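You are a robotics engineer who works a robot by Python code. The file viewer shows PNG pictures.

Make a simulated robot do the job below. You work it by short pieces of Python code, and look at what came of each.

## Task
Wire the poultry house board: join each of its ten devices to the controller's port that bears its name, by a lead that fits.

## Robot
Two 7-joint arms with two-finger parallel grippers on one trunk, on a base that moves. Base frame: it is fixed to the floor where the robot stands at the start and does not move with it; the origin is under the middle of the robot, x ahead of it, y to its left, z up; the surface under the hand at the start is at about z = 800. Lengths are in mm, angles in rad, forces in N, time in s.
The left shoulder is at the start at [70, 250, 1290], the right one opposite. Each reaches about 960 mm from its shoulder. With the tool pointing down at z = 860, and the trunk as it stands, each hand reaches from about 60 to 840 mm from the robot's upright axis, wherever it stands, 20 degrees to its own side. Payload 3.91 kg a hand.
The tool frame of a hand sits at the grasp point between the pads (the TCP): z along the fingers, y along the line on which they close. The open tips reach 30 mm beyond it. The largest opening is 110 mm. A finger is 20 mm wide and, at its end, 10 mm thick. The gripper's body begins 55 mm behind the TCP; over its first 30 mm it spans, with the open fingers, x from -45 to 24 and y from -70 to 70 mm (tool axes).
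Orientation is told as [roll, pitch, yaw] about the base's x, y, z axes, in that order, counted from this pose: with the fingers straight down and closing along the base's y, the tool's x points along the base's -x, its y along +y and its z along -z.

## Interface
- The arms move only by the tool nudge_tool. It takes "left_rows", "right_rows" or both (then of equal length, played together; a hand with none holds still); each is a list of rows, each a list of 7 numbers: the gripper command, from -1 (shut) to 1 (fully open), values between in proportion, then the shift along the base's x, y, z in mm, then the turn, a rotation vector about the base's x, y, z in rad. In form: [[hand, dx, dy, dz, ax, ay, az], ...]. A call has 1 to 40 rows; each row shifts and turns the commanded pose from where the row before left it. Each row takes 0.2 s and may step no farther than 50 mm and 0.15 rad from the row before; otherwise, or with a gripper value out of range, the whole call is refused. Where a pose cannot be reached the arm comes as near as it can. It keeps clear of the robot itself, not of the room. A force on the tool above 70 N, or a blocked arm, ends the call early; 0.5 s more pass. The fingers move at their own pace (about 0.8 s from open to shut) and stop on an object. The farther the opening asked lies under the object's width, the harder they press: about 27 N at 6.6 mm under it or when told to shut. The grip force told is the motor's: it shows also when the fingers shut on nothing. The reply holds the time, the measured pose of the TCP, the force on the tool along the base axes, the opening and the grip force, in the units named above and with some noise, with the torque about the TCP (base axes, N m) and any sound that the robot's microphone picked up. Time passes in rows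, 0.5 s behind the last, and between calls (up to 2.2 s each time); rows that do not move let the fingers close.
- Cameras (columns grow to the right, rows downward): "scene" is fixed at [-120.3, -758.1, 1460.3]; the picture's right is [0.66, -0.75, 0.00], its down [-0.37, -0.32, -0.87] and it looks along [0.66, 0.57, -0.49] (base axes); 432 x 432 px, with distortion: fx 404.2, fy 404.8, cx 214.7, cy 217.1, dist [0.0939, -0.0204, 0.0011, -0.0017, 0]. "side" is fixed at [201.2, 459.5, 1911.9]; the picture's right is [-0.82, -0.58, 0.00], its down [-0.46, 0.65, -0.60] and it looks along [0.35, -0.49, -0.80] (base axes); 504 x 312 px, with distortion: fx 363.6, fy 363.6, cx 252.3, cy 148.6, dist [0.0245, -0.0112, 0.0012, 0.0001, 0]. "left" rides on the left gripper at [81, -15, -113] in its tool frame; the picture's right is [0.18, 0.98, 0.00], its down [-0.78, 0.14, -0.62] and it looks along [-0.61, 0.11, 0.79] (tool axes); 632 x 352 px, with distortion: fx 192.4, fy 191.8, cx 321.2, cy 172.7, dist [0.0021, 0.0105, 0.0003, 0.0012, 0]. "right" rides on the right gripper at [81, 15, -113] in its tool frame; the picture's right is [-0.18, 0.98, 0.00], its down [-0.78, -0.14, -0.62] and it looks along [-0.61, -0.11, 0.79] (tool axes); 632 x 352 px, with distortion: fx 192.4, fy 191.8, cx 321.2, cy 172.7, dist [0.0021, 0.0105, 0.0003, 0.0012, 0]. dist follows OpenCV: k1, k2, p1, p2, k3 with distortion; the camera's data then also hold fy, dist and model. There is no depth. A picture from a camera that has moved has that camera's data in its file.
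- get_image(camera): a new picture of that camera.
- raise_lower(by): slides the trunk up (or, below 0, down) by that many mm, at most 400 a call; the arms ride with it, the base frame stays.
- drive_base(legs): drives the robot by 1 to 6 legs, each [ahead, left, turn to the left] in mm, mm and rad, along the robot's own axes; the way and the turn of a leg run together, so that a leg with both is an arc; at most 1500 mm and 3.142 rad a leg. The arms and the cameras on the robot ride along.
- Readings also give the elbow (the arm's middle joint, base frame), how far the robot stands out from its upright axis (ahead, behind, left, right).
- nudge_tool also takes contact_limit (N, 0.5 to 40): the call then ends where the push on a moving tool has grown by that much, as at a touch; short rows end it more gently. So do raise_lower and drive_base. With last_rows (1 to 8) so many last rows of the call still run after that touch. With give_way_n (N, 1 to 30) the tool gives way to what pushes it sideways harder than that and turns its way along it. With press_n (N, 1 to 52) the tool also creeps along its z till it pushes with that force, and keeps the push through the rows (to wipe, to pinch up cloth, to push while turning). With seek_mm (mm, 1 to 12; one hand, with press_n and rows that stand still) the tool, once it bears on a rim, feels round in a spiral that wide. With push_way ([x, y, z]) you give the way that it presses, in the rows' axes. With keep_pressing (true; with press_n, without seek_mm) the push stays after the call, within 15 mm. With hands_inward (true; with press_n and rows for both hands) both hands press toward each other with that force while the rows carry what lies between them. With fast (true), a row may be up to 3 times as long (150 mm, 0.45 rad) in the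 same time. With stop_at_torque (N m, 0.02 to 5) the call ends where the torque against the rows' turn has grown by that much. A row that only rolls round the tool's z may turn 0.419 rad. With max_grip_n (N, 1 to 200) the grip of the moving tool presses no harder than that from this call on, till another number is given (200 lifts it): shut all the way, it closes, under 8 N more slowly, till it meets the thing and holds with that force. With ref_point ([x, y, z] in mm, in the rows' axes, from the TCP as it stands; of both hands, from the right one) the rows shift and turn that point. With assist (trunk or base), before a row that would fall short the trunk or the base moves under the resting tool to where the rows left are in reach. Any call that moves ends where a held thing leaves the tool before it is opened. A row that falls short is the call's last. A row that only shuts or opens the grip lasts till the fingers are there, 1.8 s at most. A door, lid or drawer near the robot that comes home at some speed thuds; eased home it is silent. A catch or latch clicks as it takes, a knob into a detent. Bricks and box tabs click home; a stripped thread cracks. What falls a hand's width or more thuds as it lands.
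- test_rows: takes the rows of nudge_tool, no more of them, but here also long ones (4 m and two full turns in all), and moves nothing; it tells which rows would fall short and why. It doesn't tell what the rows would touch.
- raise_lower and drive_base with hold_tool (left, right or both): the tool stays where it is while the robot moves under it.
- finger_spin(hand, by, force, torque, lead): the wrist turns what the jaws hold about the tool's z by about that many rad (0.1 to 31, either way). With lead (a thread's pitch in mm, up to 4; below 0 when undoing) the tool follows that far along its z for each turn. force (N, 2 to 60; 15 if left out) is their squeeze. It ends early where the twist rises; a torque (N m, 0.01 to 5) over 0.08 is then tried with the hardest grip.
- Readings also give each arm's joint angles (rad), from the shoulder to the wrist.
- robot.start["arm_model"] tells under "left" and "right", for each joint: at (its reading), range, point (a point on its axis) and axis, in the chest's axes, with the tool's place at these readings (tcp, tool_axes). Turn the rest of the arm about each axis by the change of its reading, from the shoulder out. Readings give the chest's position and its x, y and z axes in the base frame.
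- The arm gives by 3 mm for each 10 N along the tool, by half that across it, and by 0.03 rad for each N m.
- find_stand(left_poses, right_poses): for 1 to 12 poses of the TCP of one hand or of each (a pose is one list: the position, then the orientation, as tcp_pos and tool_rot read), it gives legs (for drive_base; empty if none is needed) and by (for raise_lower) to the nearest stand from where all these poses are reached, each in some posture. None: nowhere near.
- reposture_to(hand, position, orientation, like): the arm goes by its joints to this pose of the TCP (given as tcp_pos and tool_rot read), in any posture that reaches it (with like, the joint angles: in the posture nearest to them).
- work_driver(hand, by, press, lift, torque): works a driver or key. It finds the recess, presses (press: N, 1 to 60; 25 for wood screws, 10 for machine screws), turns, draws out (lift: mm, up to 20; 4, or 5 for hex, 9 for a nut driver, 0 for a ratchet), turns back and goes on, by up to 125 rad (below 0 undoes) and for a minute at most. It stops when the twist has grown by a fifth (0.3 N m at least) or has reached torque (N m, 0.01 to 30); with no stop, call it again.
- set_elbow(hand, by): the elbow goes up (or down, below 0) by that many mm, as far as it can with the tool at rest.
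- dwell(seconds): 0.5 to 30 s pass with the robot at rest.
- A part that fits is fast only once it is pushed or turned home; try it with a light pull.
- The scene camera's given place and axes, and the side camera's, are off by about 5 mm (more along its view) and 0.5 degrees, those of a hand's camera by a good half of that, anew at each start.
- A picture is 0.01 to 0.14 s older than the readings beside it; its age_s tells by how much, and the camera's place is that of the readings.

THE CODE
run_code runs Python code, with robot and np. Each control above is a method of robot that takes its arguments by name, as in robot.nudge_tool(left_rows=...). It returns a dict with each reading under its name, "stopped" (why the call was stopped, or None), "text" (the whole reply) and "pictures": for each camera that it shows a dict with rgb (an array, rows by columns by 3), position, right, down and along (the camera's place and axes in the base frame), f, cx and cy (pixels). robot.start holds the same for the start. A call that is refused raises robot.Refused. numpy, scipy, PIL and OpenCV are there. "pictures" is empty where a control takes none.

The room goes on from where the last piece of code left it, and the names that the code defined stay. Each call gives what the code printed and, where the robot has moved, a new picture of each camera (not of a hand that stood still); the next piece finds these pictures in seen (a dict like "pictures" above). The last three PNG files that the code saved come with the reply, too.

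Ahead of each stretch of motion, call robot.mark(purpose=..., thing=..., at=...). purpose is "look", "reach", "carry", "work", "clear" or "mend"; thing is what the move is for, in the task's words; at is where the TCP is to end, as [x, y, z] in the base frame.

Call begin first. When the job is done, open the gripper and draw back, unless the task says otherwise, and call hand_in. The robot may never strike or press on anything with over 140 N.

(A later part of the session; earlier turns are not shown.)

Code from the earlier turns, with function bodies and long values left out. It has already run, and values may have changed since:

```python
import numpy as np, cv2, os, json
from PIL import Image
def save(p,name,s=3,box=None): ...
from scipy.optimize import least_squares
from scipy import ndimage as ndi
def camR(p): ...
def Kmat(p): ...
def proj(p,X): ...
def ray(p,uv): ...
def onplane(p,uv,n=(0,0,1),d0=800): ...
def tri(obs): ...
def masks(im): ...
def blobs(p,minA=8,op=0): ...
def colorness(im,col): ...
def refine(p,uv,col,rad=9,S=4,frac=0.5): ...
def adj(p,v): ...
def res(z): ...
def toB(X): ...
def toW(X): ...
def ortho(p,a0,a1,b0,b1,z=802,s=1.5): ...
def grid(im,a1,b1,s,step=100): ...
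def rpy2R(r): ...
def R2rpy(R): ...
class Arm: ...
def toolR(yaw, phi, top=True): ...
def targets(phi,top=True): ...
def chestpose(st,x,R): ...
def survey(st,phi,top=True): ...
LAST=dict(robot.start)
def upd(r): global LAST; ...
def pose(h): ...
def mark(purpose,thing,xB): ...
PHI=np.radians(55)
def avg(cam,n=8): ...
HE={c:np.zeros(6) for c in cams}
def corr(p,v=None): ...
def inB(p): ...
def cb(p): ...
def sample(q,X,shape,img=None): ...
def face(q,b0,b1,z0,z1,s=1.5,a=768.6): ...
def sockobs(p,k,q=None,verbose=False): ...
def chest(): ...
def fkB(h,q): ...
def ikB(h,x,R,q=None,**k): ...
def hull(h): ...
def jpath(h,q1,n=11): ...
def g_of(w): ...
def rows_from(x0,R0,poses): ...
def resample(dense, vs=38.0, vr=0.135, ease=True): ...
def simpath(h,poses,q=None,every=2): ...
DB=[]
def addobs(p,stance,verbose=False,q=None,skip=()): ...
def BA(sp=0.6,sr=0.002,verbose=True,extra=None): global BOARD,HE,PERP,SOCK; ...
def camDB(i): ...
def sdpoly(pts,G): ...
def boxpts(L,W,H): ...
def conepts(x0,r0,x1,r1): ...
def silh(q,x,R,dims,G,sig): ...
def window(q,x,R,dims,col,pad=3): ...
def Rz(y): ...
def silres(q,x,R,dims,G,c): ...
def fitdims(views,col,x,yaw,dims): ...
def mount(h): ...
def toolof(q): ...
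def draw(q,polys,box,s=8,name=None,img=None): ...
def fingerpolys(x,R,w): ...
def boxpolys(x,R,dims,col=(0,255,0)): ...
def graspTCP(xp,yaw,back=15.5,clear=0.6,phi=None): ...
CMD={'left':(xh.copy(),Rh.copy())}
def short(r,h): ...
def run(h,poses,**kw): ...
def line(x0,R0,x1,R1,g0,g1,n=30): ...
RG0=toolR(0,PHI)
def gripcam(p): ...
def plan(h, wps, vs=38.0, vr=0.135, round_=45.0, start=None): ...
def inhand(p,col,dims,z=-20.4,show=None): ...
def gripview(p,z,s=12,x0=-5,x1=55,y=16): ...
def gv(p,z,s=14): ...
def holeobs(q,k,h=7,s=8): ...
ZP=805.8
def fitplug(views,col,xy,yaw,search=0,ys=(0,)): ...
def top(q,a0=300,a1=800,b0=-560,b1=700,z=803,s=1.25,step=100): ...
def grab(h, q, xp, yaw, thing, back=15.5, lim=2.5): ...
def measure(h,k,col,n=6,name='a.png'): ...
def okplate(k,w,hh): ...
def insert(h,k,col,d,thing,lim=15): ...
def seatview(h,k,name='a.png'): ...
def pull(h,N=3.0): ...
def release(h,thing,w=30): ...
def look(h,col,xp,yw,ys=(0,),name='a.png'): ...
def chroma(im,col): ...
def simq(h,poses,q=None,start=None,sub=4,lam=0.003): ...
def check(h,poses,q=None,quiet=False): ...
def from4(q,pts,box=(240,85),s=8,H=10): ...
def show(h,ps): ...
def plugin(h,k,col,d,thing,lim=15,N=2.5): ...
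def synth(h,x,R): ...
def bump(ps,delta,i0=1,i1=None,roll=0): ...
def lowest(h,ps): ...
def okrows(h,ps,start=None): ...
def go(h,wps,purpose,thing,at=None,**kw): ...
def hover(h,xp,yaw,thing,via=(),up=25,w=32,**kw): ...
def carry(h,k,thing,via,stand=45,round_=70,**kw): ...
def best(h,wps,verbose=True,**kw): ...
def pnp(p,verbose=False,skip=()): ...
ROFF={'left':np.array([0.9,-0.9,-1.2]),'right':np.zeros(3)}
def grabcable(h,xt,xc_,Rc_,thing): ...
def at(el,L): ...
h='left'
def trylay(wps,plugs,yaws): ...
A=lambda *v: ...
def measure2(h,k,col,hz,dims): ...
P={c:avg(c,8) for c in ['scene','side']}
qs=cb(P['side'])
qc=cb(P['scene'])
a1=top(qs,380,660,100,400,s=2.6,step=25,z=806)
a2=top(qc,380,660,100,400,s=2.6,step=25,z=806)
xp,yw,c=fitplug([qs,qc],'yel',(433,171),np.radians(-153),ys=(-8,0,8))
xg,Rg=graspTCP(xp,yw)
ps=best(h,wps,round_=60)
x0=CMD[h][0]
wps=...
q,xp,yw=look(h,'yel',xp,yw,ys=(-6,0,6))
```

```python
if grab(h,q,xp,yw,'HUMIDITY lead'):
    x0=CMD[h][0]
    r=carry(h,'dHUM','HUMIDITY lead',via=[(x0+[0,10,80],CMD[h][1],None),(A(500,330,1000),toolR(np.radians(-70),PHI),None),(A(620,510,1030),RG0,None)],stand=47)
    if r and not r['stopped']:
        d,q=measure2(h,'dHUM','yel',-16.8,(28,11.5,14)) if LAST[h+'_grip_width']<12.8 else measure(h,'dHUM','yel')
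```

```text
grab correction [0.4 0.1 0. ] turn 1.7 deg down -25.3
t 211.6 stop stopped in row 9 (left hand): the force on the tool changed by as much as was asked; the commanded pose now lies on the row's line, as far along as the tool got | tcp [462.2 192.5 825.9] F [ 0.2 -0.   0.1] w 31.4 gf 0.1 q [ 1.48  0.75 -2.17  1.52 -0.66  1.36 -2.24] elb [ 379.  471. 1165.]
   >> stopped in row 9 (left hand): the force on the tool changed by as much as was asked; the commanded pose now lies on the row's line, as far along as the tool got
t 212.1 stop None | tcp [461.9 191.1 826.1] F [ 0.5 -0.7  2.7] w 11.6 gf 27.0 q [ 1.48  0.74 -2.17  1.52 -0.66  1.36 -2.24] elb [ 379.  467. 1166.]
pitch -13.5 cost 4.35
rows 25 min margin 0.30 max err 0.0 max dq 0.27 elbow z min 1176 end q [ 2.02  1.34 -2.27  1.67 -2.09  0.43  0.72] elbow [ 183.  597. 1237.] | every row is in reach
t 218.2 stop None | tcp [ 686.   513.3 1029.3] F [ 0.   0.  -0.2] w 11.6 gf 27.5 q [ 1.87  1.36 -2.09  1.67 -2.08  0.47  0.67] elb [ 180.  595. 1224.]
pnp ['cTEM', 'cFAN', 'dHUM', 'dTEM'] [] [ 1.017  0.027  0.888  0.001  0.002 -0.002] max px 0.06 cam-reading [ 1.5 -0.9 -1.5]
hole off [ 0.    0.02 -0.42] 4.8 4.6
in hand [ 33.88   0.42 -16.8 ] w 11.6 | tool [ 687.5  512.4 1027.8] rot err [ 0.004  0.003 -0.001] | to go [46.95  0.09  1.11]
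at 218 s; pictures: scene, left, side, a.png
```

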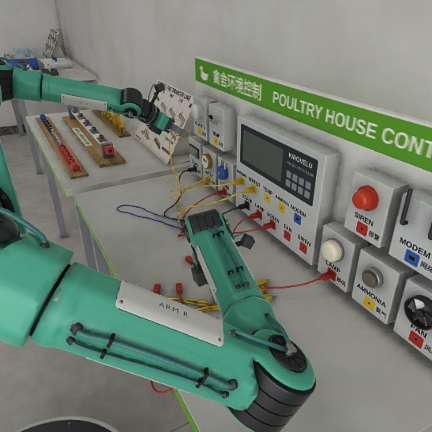

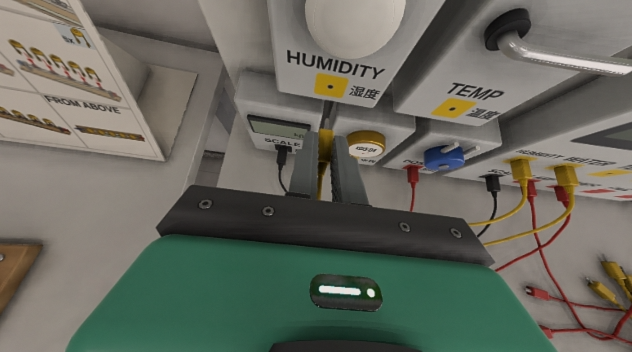

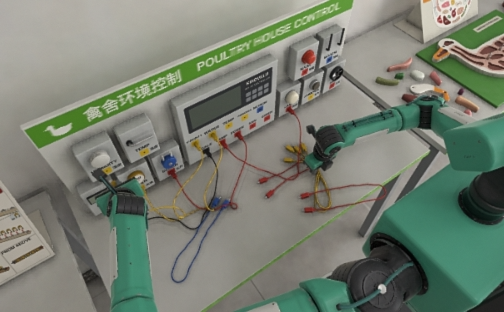

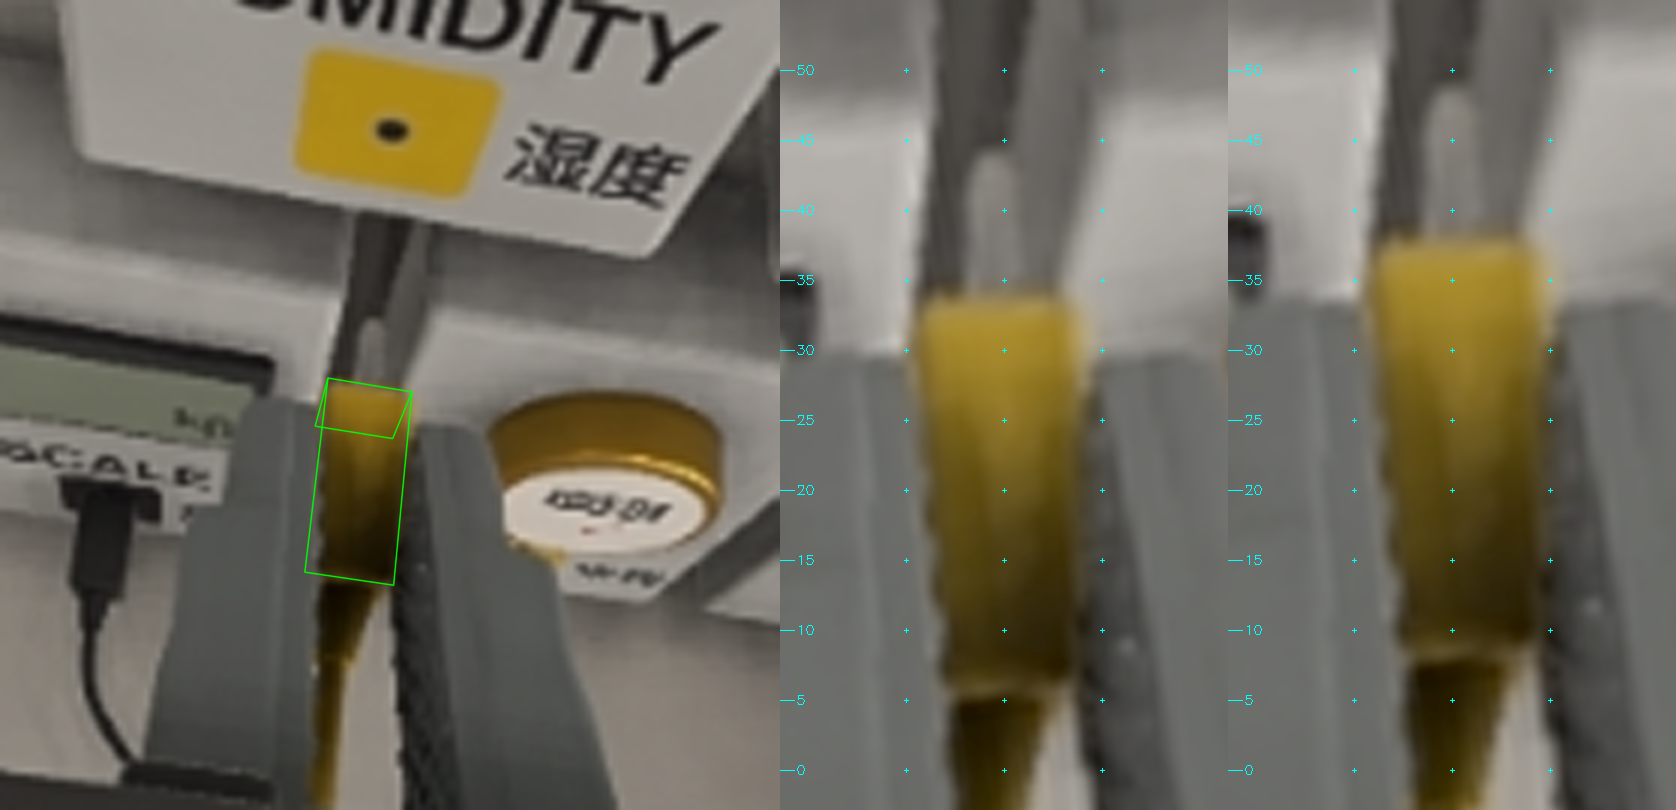

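```python
ok,q=plugin(h,'dHUM','yel',d,'HUMIDITY lead'); print(ok)
P={c:avg(c,8) for c in ['scene','side','right']}
qs=cb(P['side']); Image.fromarray(top(qs,280,790,-330,520,s=1.7,step=50)).save('b.png')
```

```text
t 221.5 stop stopped in row 11 (left hand): the force on the tool changed by as much as was asked; the commanded pose now lies on the row's line, as far along as the tool got | tcp [ 733.4  514.4 1030.6] F [-3.3  0.2  0. ] w 11.5 gf 27.3 q [ 1.85  1.23 -2.1   1.51 -1.98  0.43  0.62] elb [ 222.  579. 1235.]
   >> heard: snap
   >> stopped in row 11 (left hand): the force on the tool changed by as much as was asked; the commanded pose now lies on the row's line, as far along as the tool got
went 47.4 of 46.9 snap
pnp ['dTEM'] [] [ 0.331 -0.565 -0.102 -0.    -0.    -0.   ] max px 0.01 cam-reading [ 0.4 -1.2 -1. ]
tool [ 733.8  513.3 1029.6] rel socket [ 34.5  -0.4 -17.5]
t 222.2 stop None | tcp [ 733.2  514.2 1030.2] F [1.5 4.2 0.5] w 11.5 gf 26.7 q [ 1.84  1.23 -2.09  1.52 -2.01  0.43  0.66] elb [ 221.  583. 1233.]
   >> left_mean force: [3.19, 2.04, 1.51]
   >> right_mean force: [-0.06, 0.21, -0.28]
pull 1.5 N, moved -0.2 of -2.7
True
at 222 s; pictures: scene, left, side, a.png, b.png
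```

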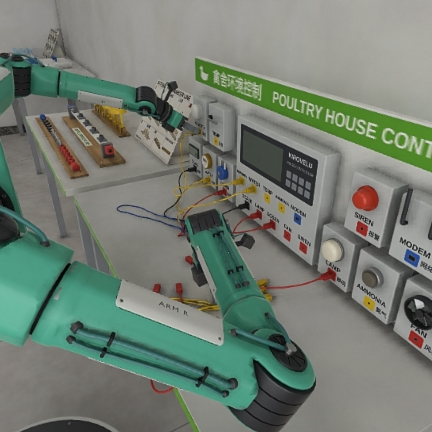

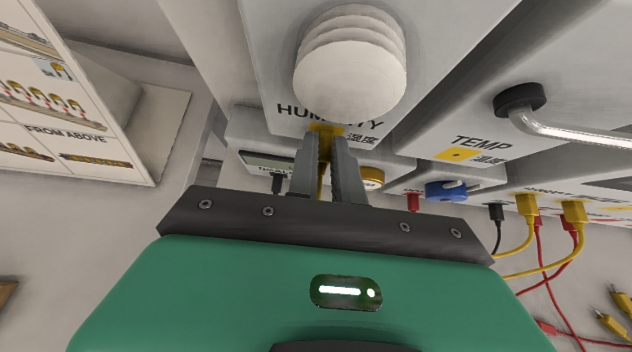

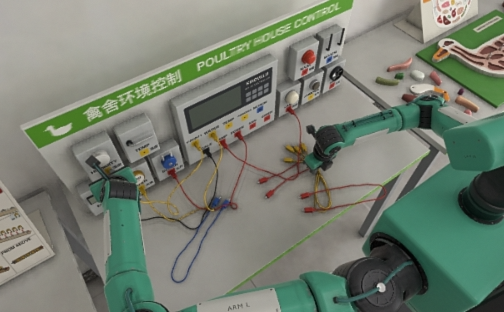

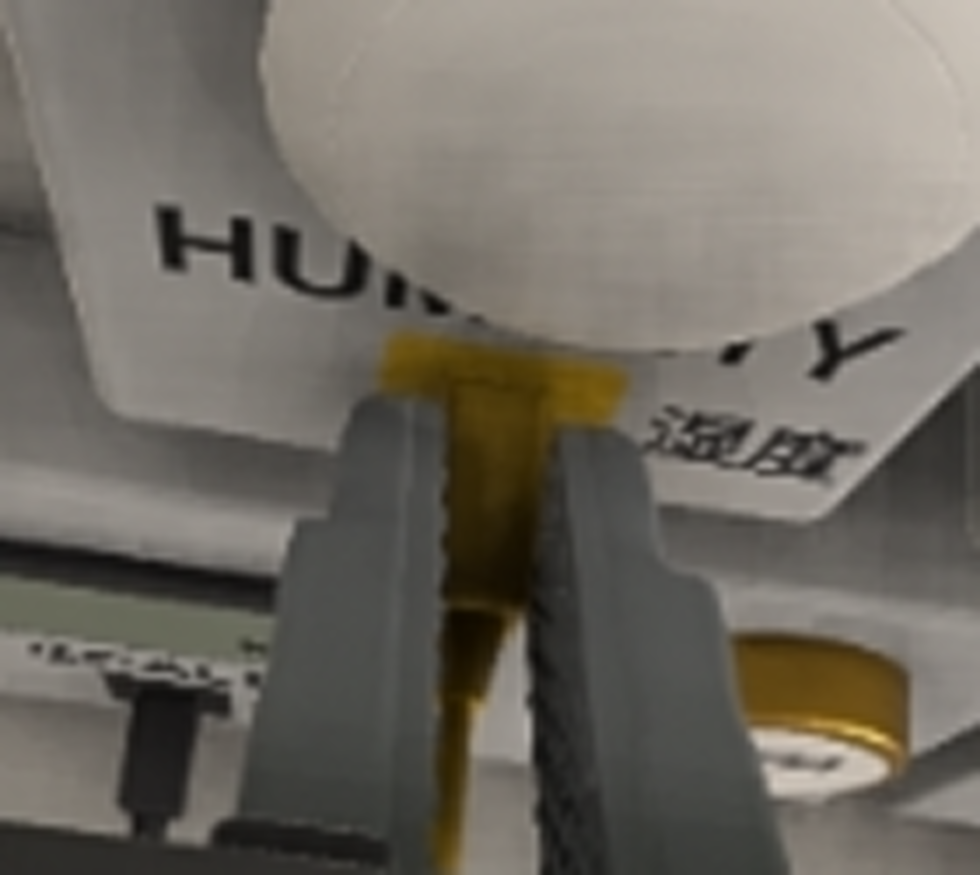

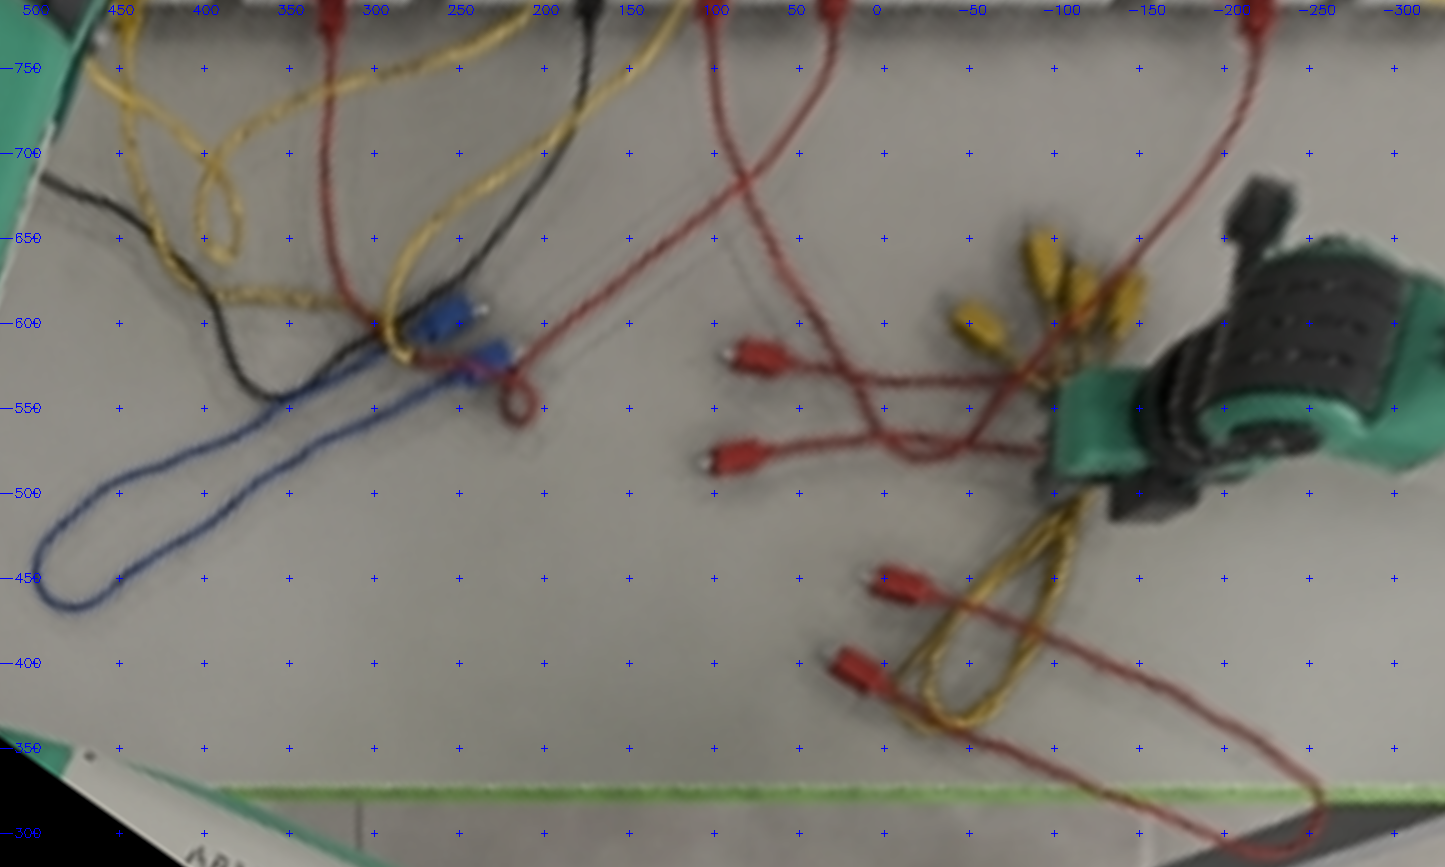

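```python
release(h,'HUMIDITY lead'); x0=CMD[h][0]
r=go(h,[(x0+[-60,0,45],RG0,None),(x0+[-110,-10,60],RG0,None)],'clear','HUMIDITY lead')
print(HE,ROFF,len(DB))
P={c:avg(c,8) for c in ['scene','side','right']}
qs=cb(P['side']); qc=cb(P['scene'])
for xy,y in (((449,3),78),((405,25),58),((518,100),100),((582,88),85)):
    o=fitplug([qs],'red',xy,np.radians(y),ys=(-8,0,8)); print(o[0].round(1),np.degrees(o[1]).round(1),o[2].round(2))
```

```text
t 223.4 stop None | tcp [ 733.2  513.  1029.9] F [-0.4  0.1  0.6] w 30.2 gf 0.0 q [ 1.84  1.24 -2.09  1.52 -1.98  0.42  0.63] elb [ 221.  583. 1233.]
rows 5 min margin 0.48 max err 0.0 max dq 0.10 elbow z min 1208 end q [ 2.02  1.53 -2.03  1.89 -2.03  0.68  0.59] elbow [ 113.  613. 1208.] | every row is in reach
t 224.8 stop None | tcp [ 621.3  502.1 1089.8] F [0.1 0.6 0.1] w 30.2 gf 0.0 q [ 1.96  1.53 -1.98  1.88 -2.04  0.67  0.59] elb [ 110.  609. 1211.]
{'scene': array([-1.916, -1.02 ,  6.386,  0.003,  0.006, -0.003]), 'side': array([ 3.182, -0.617, -0.799,  0.002,  0.002, -0.003]), 'left': array([-2.011,  0.637,  3.687,  0.004,  0.003, -0.001]), 'right': array([-1.368,  2.078, -1.488,  0.001, -0.004, -0.001])} {'left': array([ 0.9, -0.9, -1.2]), 'right': array([0., 0., 0.])} 14
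[448.8   4.4 805.8] 71.8 0.1
[401.4  27.4 805.8] 57.4 0.11
[518.1  99.7 805.8] 99.0 0.1
[580.5  87.  805.8] 80.2 0.1
at 225 s; pictures: scene, left, side
```

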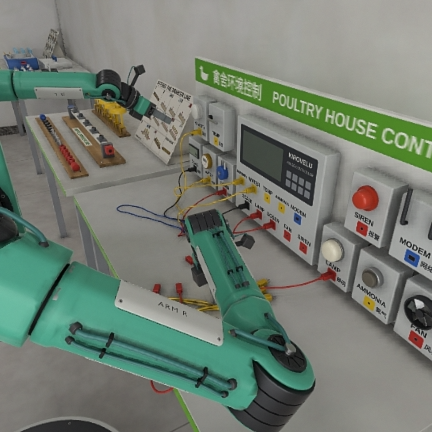

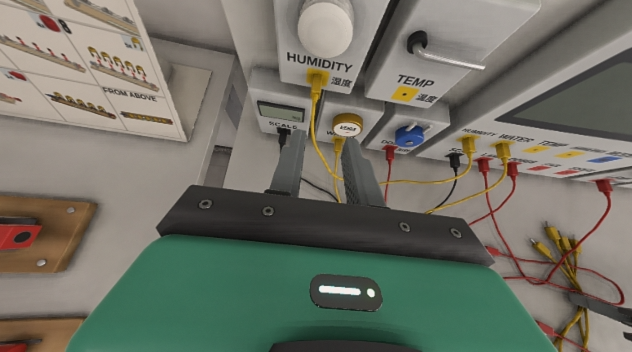

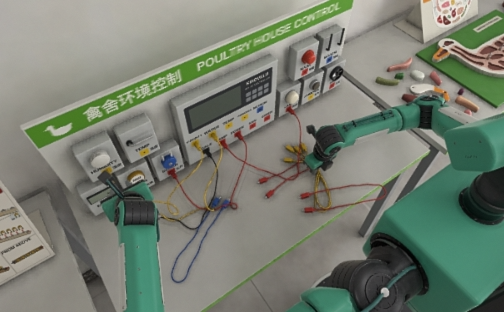

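```python
h='right'; x0,R0=CMD[h]; xm=pose(h)[0]; print(x0,xm)
xp=A(448.8,4.4,ZP); yw=np.radians(72); xg,Rg=graspTCP(xp,yw)
wps=[(xm+[-3,0,55],R0,None),(A(480,-85,915),toolR(np.radians(22),np.radians(22)),g_of(20))]
r=go(h,wps,'reach','FAN lead',xg,round_=25)
P={c:avg(c,8) for c in ['side','right']}
save(P['right'],'a.png',2)
save(P['side'],'b.png',9,(255,125,400,235))
```

```text
[ 501.227 -102.     832.9  ] [500.872 -97.792 832.9  ]
rows 7 min margin 0.32 max err 0.0 max dq 0.06 elbow z min 1017 end q [ 1.1   0.54 -1.41  2.16  0.84 -1.56 -1.99] elbow [ 389. -479. 1048.] | every row is in reach
t 226.7 stop None | tcp [479.6 -80.4 914.3] F [ 0.4 -0.2 -0.6] w 20.2 gf 0.1 q [ 1.11  0.53 -1.42  2.15  0.83 -1.56 -1.99] elb [ 390. -478. 1049.]
at 227 s; pictures: scene, right, side, a.png, b.png
```

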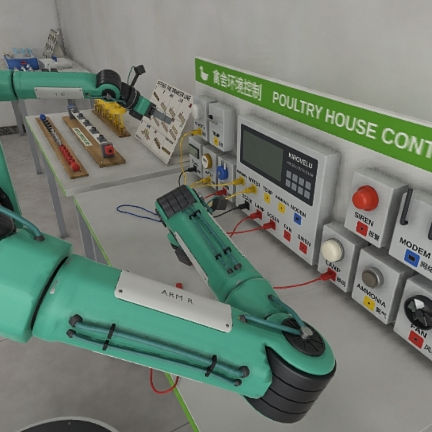

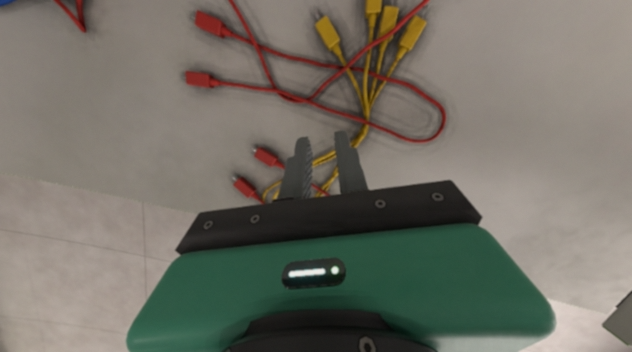

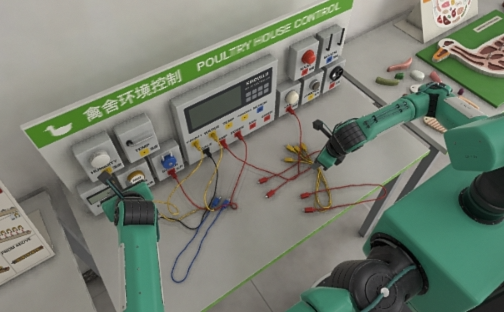

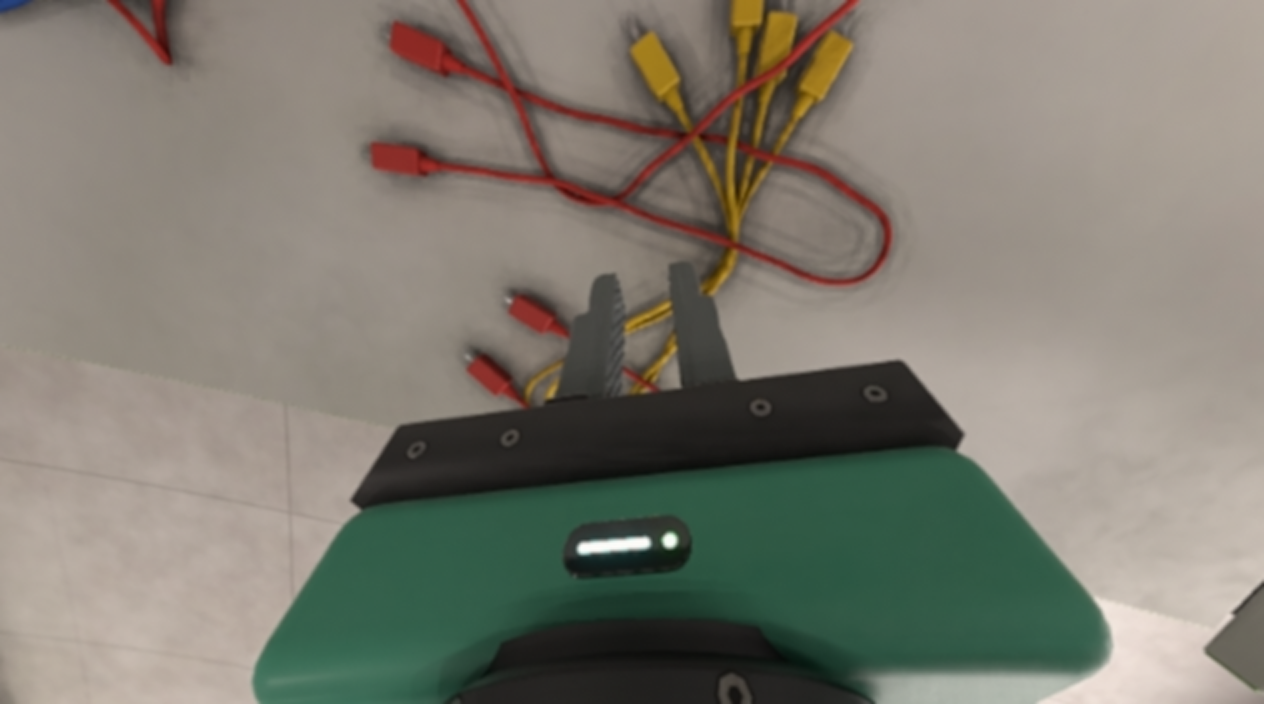

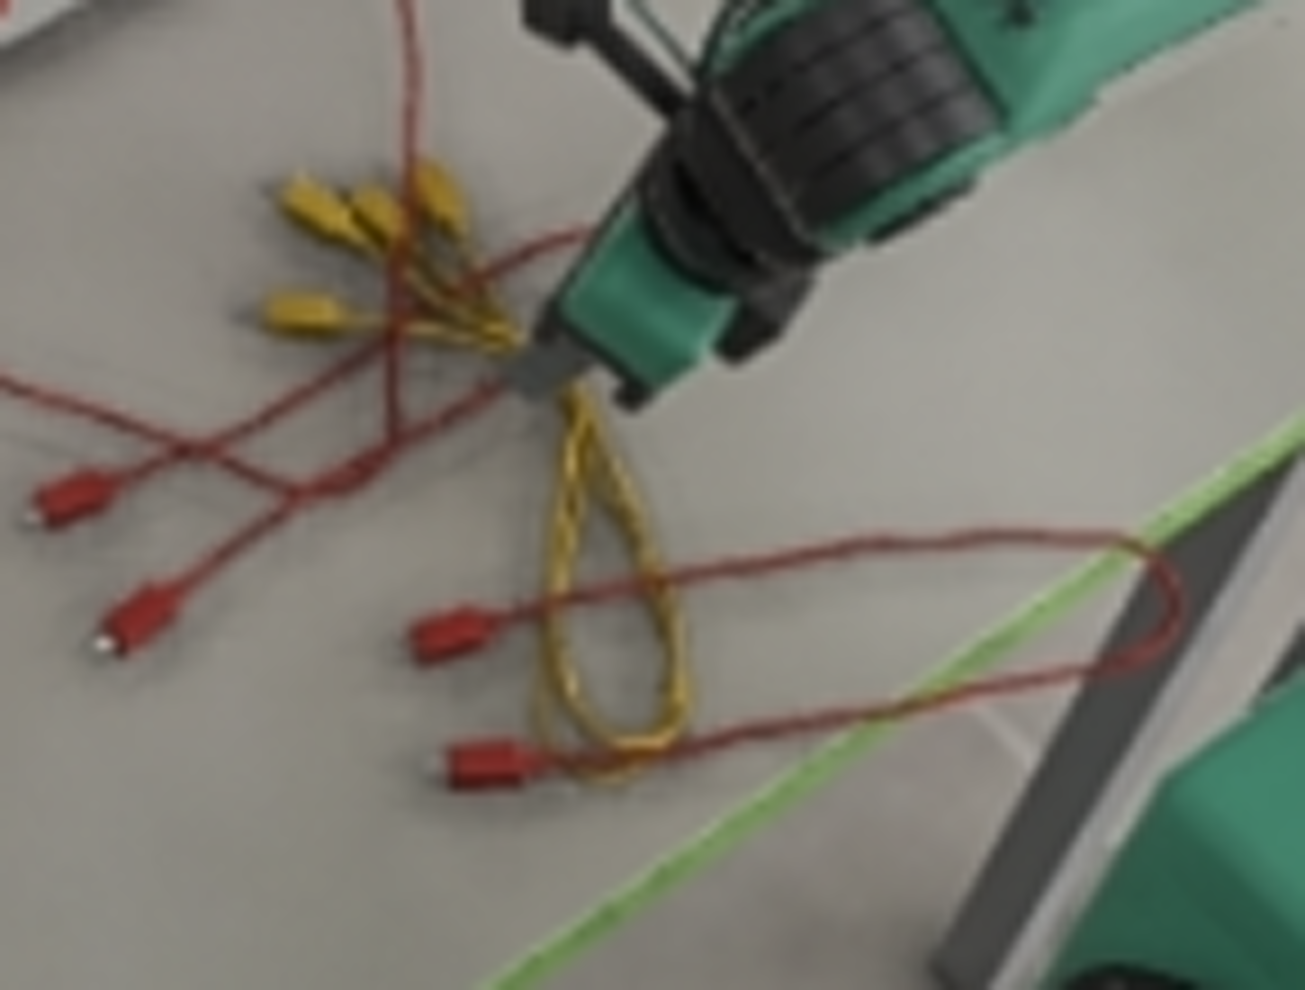

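```python
r=hover(h,xp+[0,-3,0],yw,'FAN lead',w=32)
q,xp,yw=look(h,'red',xp,yw,ys=(-6,0,6))
save(q['raw'],'b.png',2)
```

```text
rows 9 min margin 0.28 max err 0.0 max dq 0.17 elbow z min 1028 end q [ 1.01  0.72 -1.68  2.12  0.57 -0.48 -2.68] elbow [ 336. -538. 1035.] | every row is in reach
t 229.0 stop None | tcp [438.4 -30.2 851.6] F [ 0.  -0.4 -0.2] w 30.8 gf 0.0 q [ 1.02  0.72 -1.68  2.12  0.57 -0.48 -2.68] elb [ 335. -538. 1034.]
pnp [] [] [-0.488  0.505 -0.671  0.     0.     0.   ]  cam-reading [ 0.5  0.4 -0.5]
plug [450.    6.2 805.8] yaw 71.7 fit 0.109 tool [439.  -29.8 851.1]
at 229 s; pictures: scene, right, side, a.png, b.png
```

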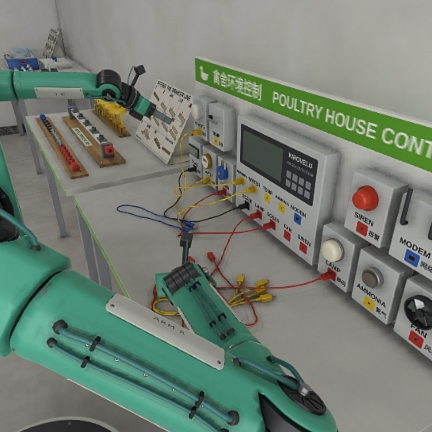

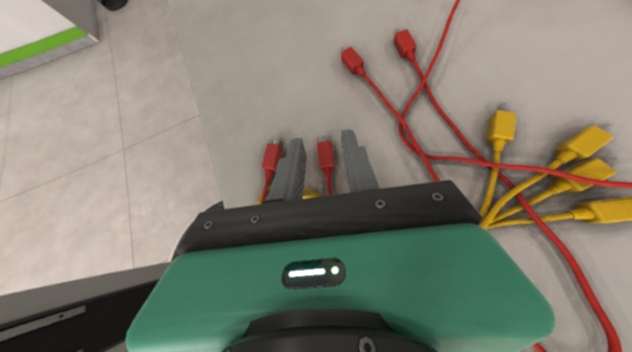

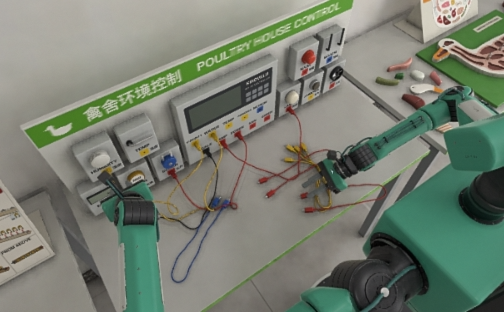

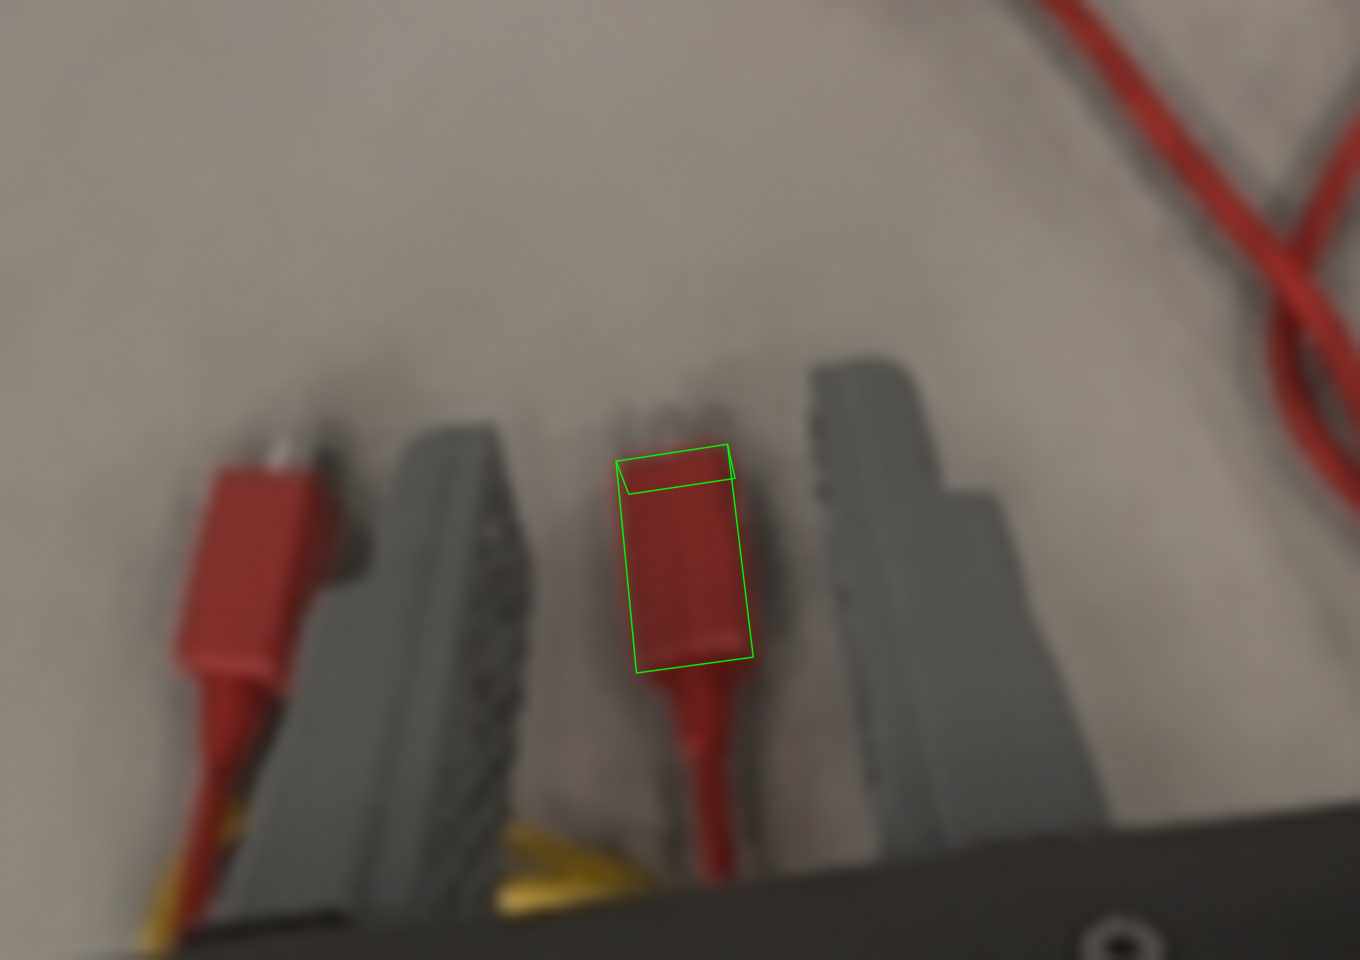

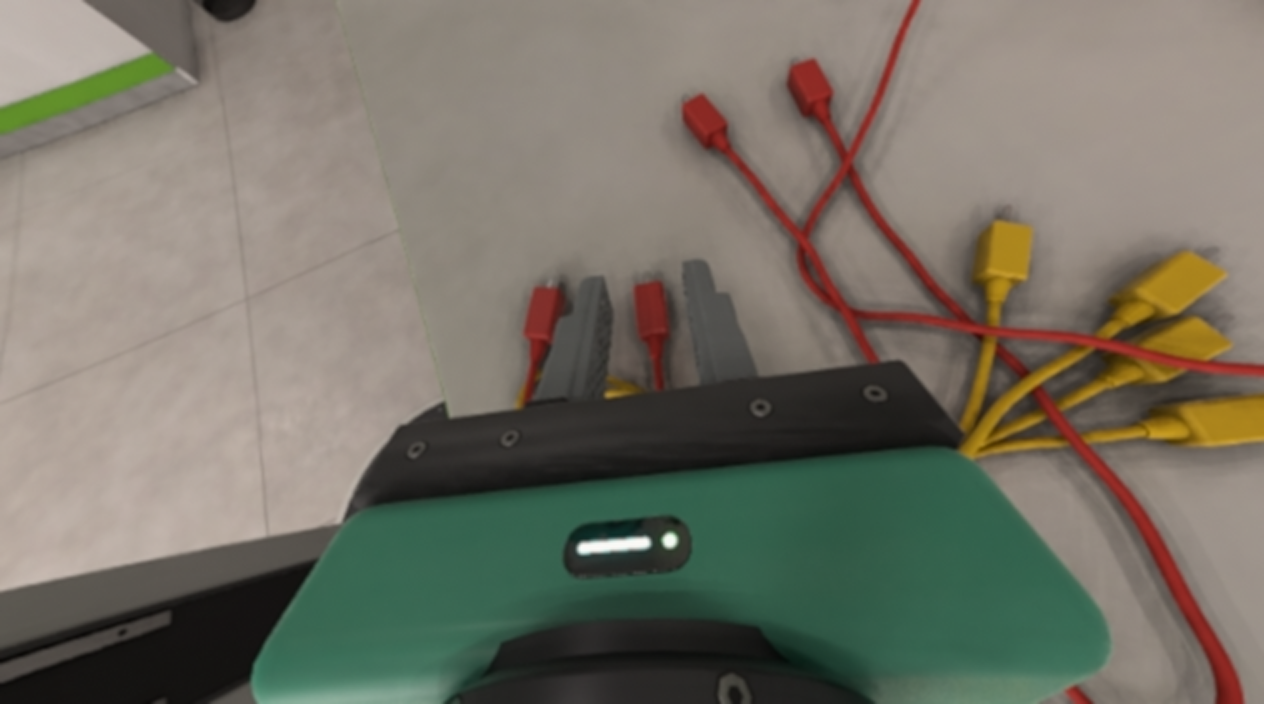

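```python
pl=avg('left',10); pr=avg('right',10)
def cen(p,u,v,r=9):
    im=p['rgb'].astype(float).mean(2)
    for it in range(4):
        U,V=np.meshgrid(np.arange(int(u)-r-1,int(u)+r+3),np.arange(int(v)-r-1,int(v)+r+3)); W=im[V,U]; d=np.hypot(U-u,(V-v)*1.15)
        bg=np.median(W[(d>r-1)&(d<r+1)]); w=np.clip(W-bg-4,0,None); w=np.minimum(w,0.5*w[d<r].max())*(d<r-.5)
        m=ndi.binary_fill_holes(w>0.4*w.max()); w=np.where(ndi.binary_erosion(m),w.max(),w)
        u,v=(U*w).sum()/w.sum(),(V*w).sum()/w.sum()
    return np.array([u,v])
SL=np.array([cen(pl,*s) for s in [(205,203.5),(268,210.5),(404.5,226.5),(455.5,232.5)]]); SR=np.array([cen(pr,*s) for s in [(208,224.5),(255,218.5),(380,203.5),(437.5,196.5)]])
print(SL.round(2),SR.round(2),LAST['left_grip_width'],LAST['right_grip_width'])
def crop(p,box,s):
    im=cv2.resize(np.ascontiguousarray(p['rgb'][box[1]:box[3],box[0]:box[2]]),None,fx=s,fy=s,interpolation=cv2.INTER_CUBIC)
    im=np.clip(im.astype(float)*1.4,0,255).astype(np.uint8)
    for u in range(box[0]//10*10+10,box[2],10):
        cv2.putText(im,str(u),(int((u-box[0]+.5)*s)-12,12),0,.4,(255,255,0))
        for v in range(box[1]//10*10+10,box[3],10):
            cv2.drawMarker(im,(int((u-box[0]+.5)*s),int((v-box[1]+.5)*s)),(0,255,255),cv2.MARKER_CROSS,5)
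            cv2.putText(im,str(v),(0,int((v-box[1]+.5)*s)+4),0,.4,(255,255,0))
    return im
Image.fromarray(crop(pl,(262,120,395,215),11)).save('a.png'); Image.fromarray(crop(pr,(255,120,388,215),11)).save('b.png')
save(pr,'c.png',12,(385,95,455,190))
```

```text
[[205.02 203.64]
 [267.78 210.75]
 [404.65 226.67]
 [455.72 232.73]] [[207.39 224.21]
 [254.19 218.64]
 [379.73 203.43]
 [437.11 196.12]] 30.2 30.8
at 229 s; pictures: a.png, b.png, c.png
```

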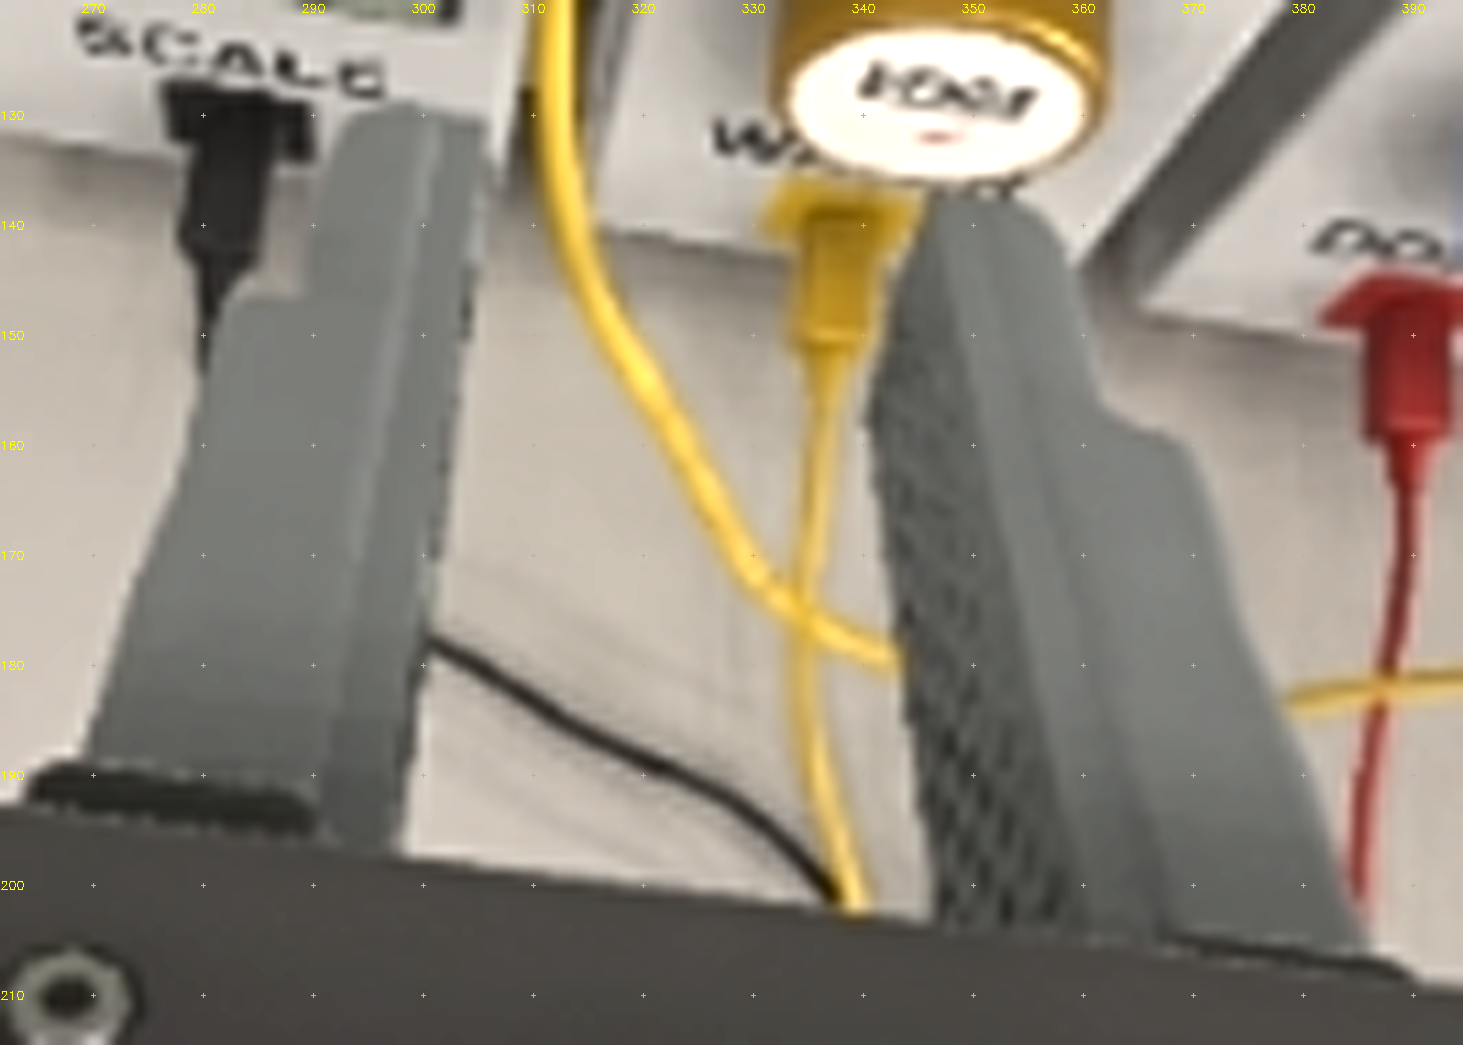

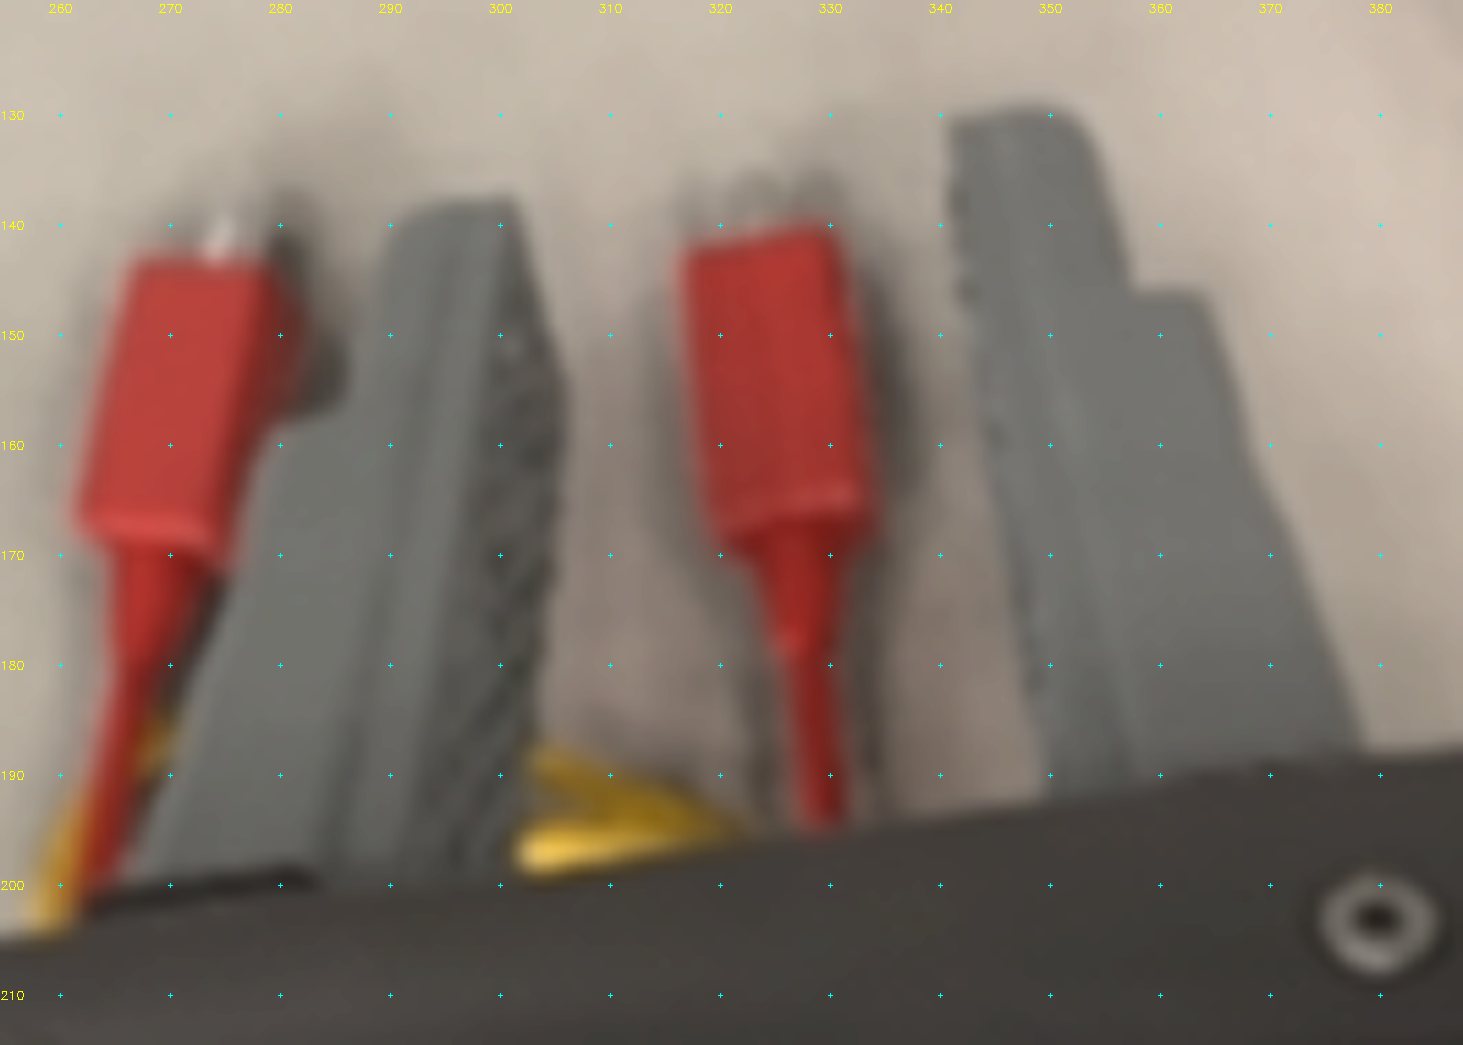

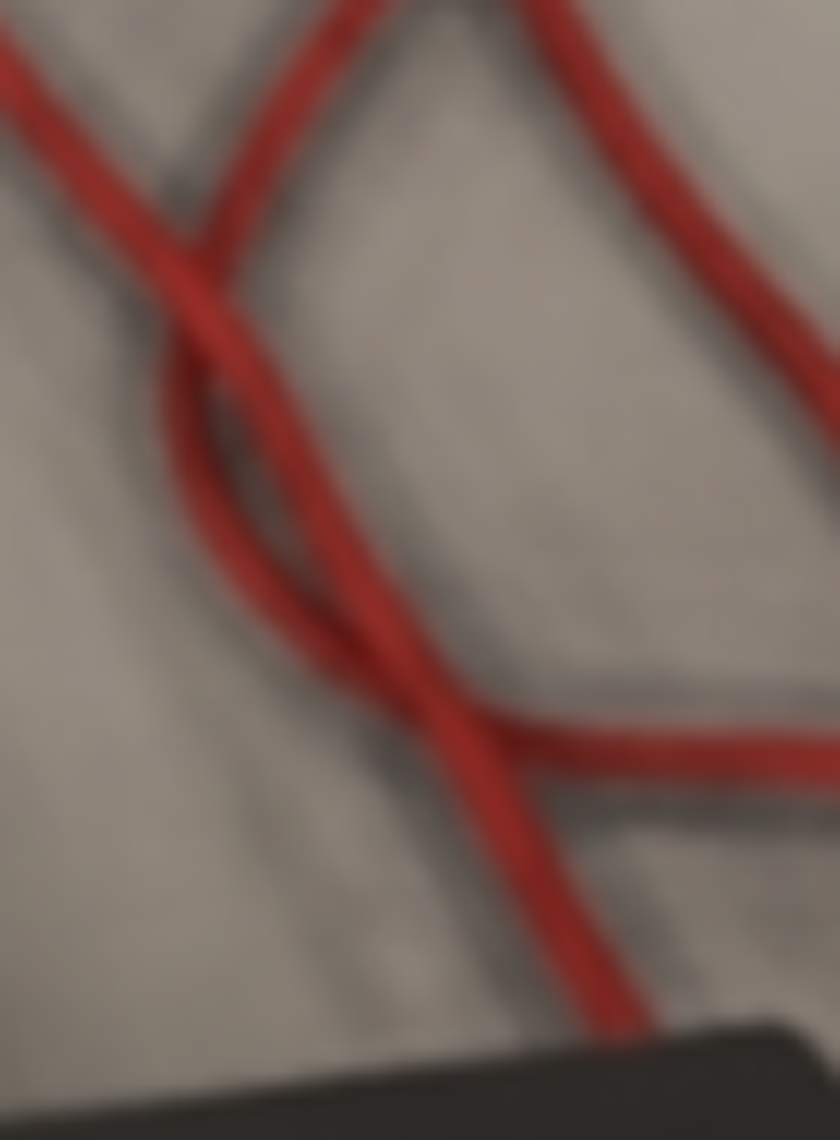

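```python
def toolcam(p,v):
    c,M=mount(p['cam']); q=dict(p); q['position']=c.copy(); q['right'],q['down'],q['along']=M; return corr(q,v)
FL=np.array([[305.8,130.2],[345.9,137.2],[289.0,146.4],[361.8,156.6]]); FR=np.array([[301.3,137.2],[340.5,130.4],[285.4,156.8],[357.7,145.9]])
wl,wr=30.2,30.8
def pts(z,w):
    s1,s2,t,st=z[:12].reshape(4,3); m=np.array([1,-1,1])
    return np.array([s1*m,s2*m,s2,s1,(t+[0,w/2,0])*m,t+[0,w/2,0],(st+[0,w/2,0])*m,st+[0,w/2,0]])
def ff(z):
    vl,vr=z[12:18],z[18:24]; sg=np.array([.2]*4+[.4]*4)[:,None]
    return np.r_[((proj(toolcam(pl,vl),pts(z,wl))-np.vstack([SL,FL]))/sg).ravel(),((proj(toolcam(pr,vr),pts(z,wr))-np.vstack([SR,FR]))/sg).ravel(),
      (vl-HE['left'])/np.r_[[.4]*3,[.001]*3],(vr-HE['right'])/np.r_[[2.]*3,[.002]*3],(z[6:9]-[10,0,30])/[1.5,1,1]]
z0=np.r_[24,45,-62,24,25,-62,10,0,30,10,10,5,HE['left'],HE['right']]
s=least_squares(ff,z0,x_scale='jac'); print(s.x[:12].reshape(4,3).round(1)); print(s.x[12:18].round(4),HE['left'].round(4)); print(s.x[18:].round(4),HE['right'].round(4)); print(s.fun.round(1))
print(np.sqrt(np.diag(np.linalg.inv(s.jac.T@s.jac)))[18:].round(4))
```

```text
[[ 23.7  46.1 -66.2]
 [ 23.6  25.3 -66.2]
 [  9.    1.2  29.6]
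 [  7.4  11.2   4.7]]
[-1.94   0.547  3.753  0.004  0.003 -0.001] [-2.01   0.637  3.687  0.004  0.003 -0.001]
[-1.95   2.314 -2.919  0.    -0.005 -0.002] [-1.368  2.078 -1.488  0.001 -0.004 -0.001]
[-0.1 -0.4  0.   0.6 -0.   0.1 -0.1 -0.6  0.1  0.4  0.  -0.8 -0.7 -0.5  1.6  1.9 -0.4  0.4  0.  -0.2  0.1 -0.6 -0.2  0.8  0.  -0.3  0.   0.5  2.2
 -0.6 -0.6 -0.9  0.2 -0.2  0.2  0.1 -0.1  0.  -0.3  0.1 -0.7 -0.4 -0.4 -0.4 -0.7  1.2 -0.4]
[0.245 0.402 0.427 0.002 0.002 0.001]
at 229 s; pictures: none, as the robot has not moved
```

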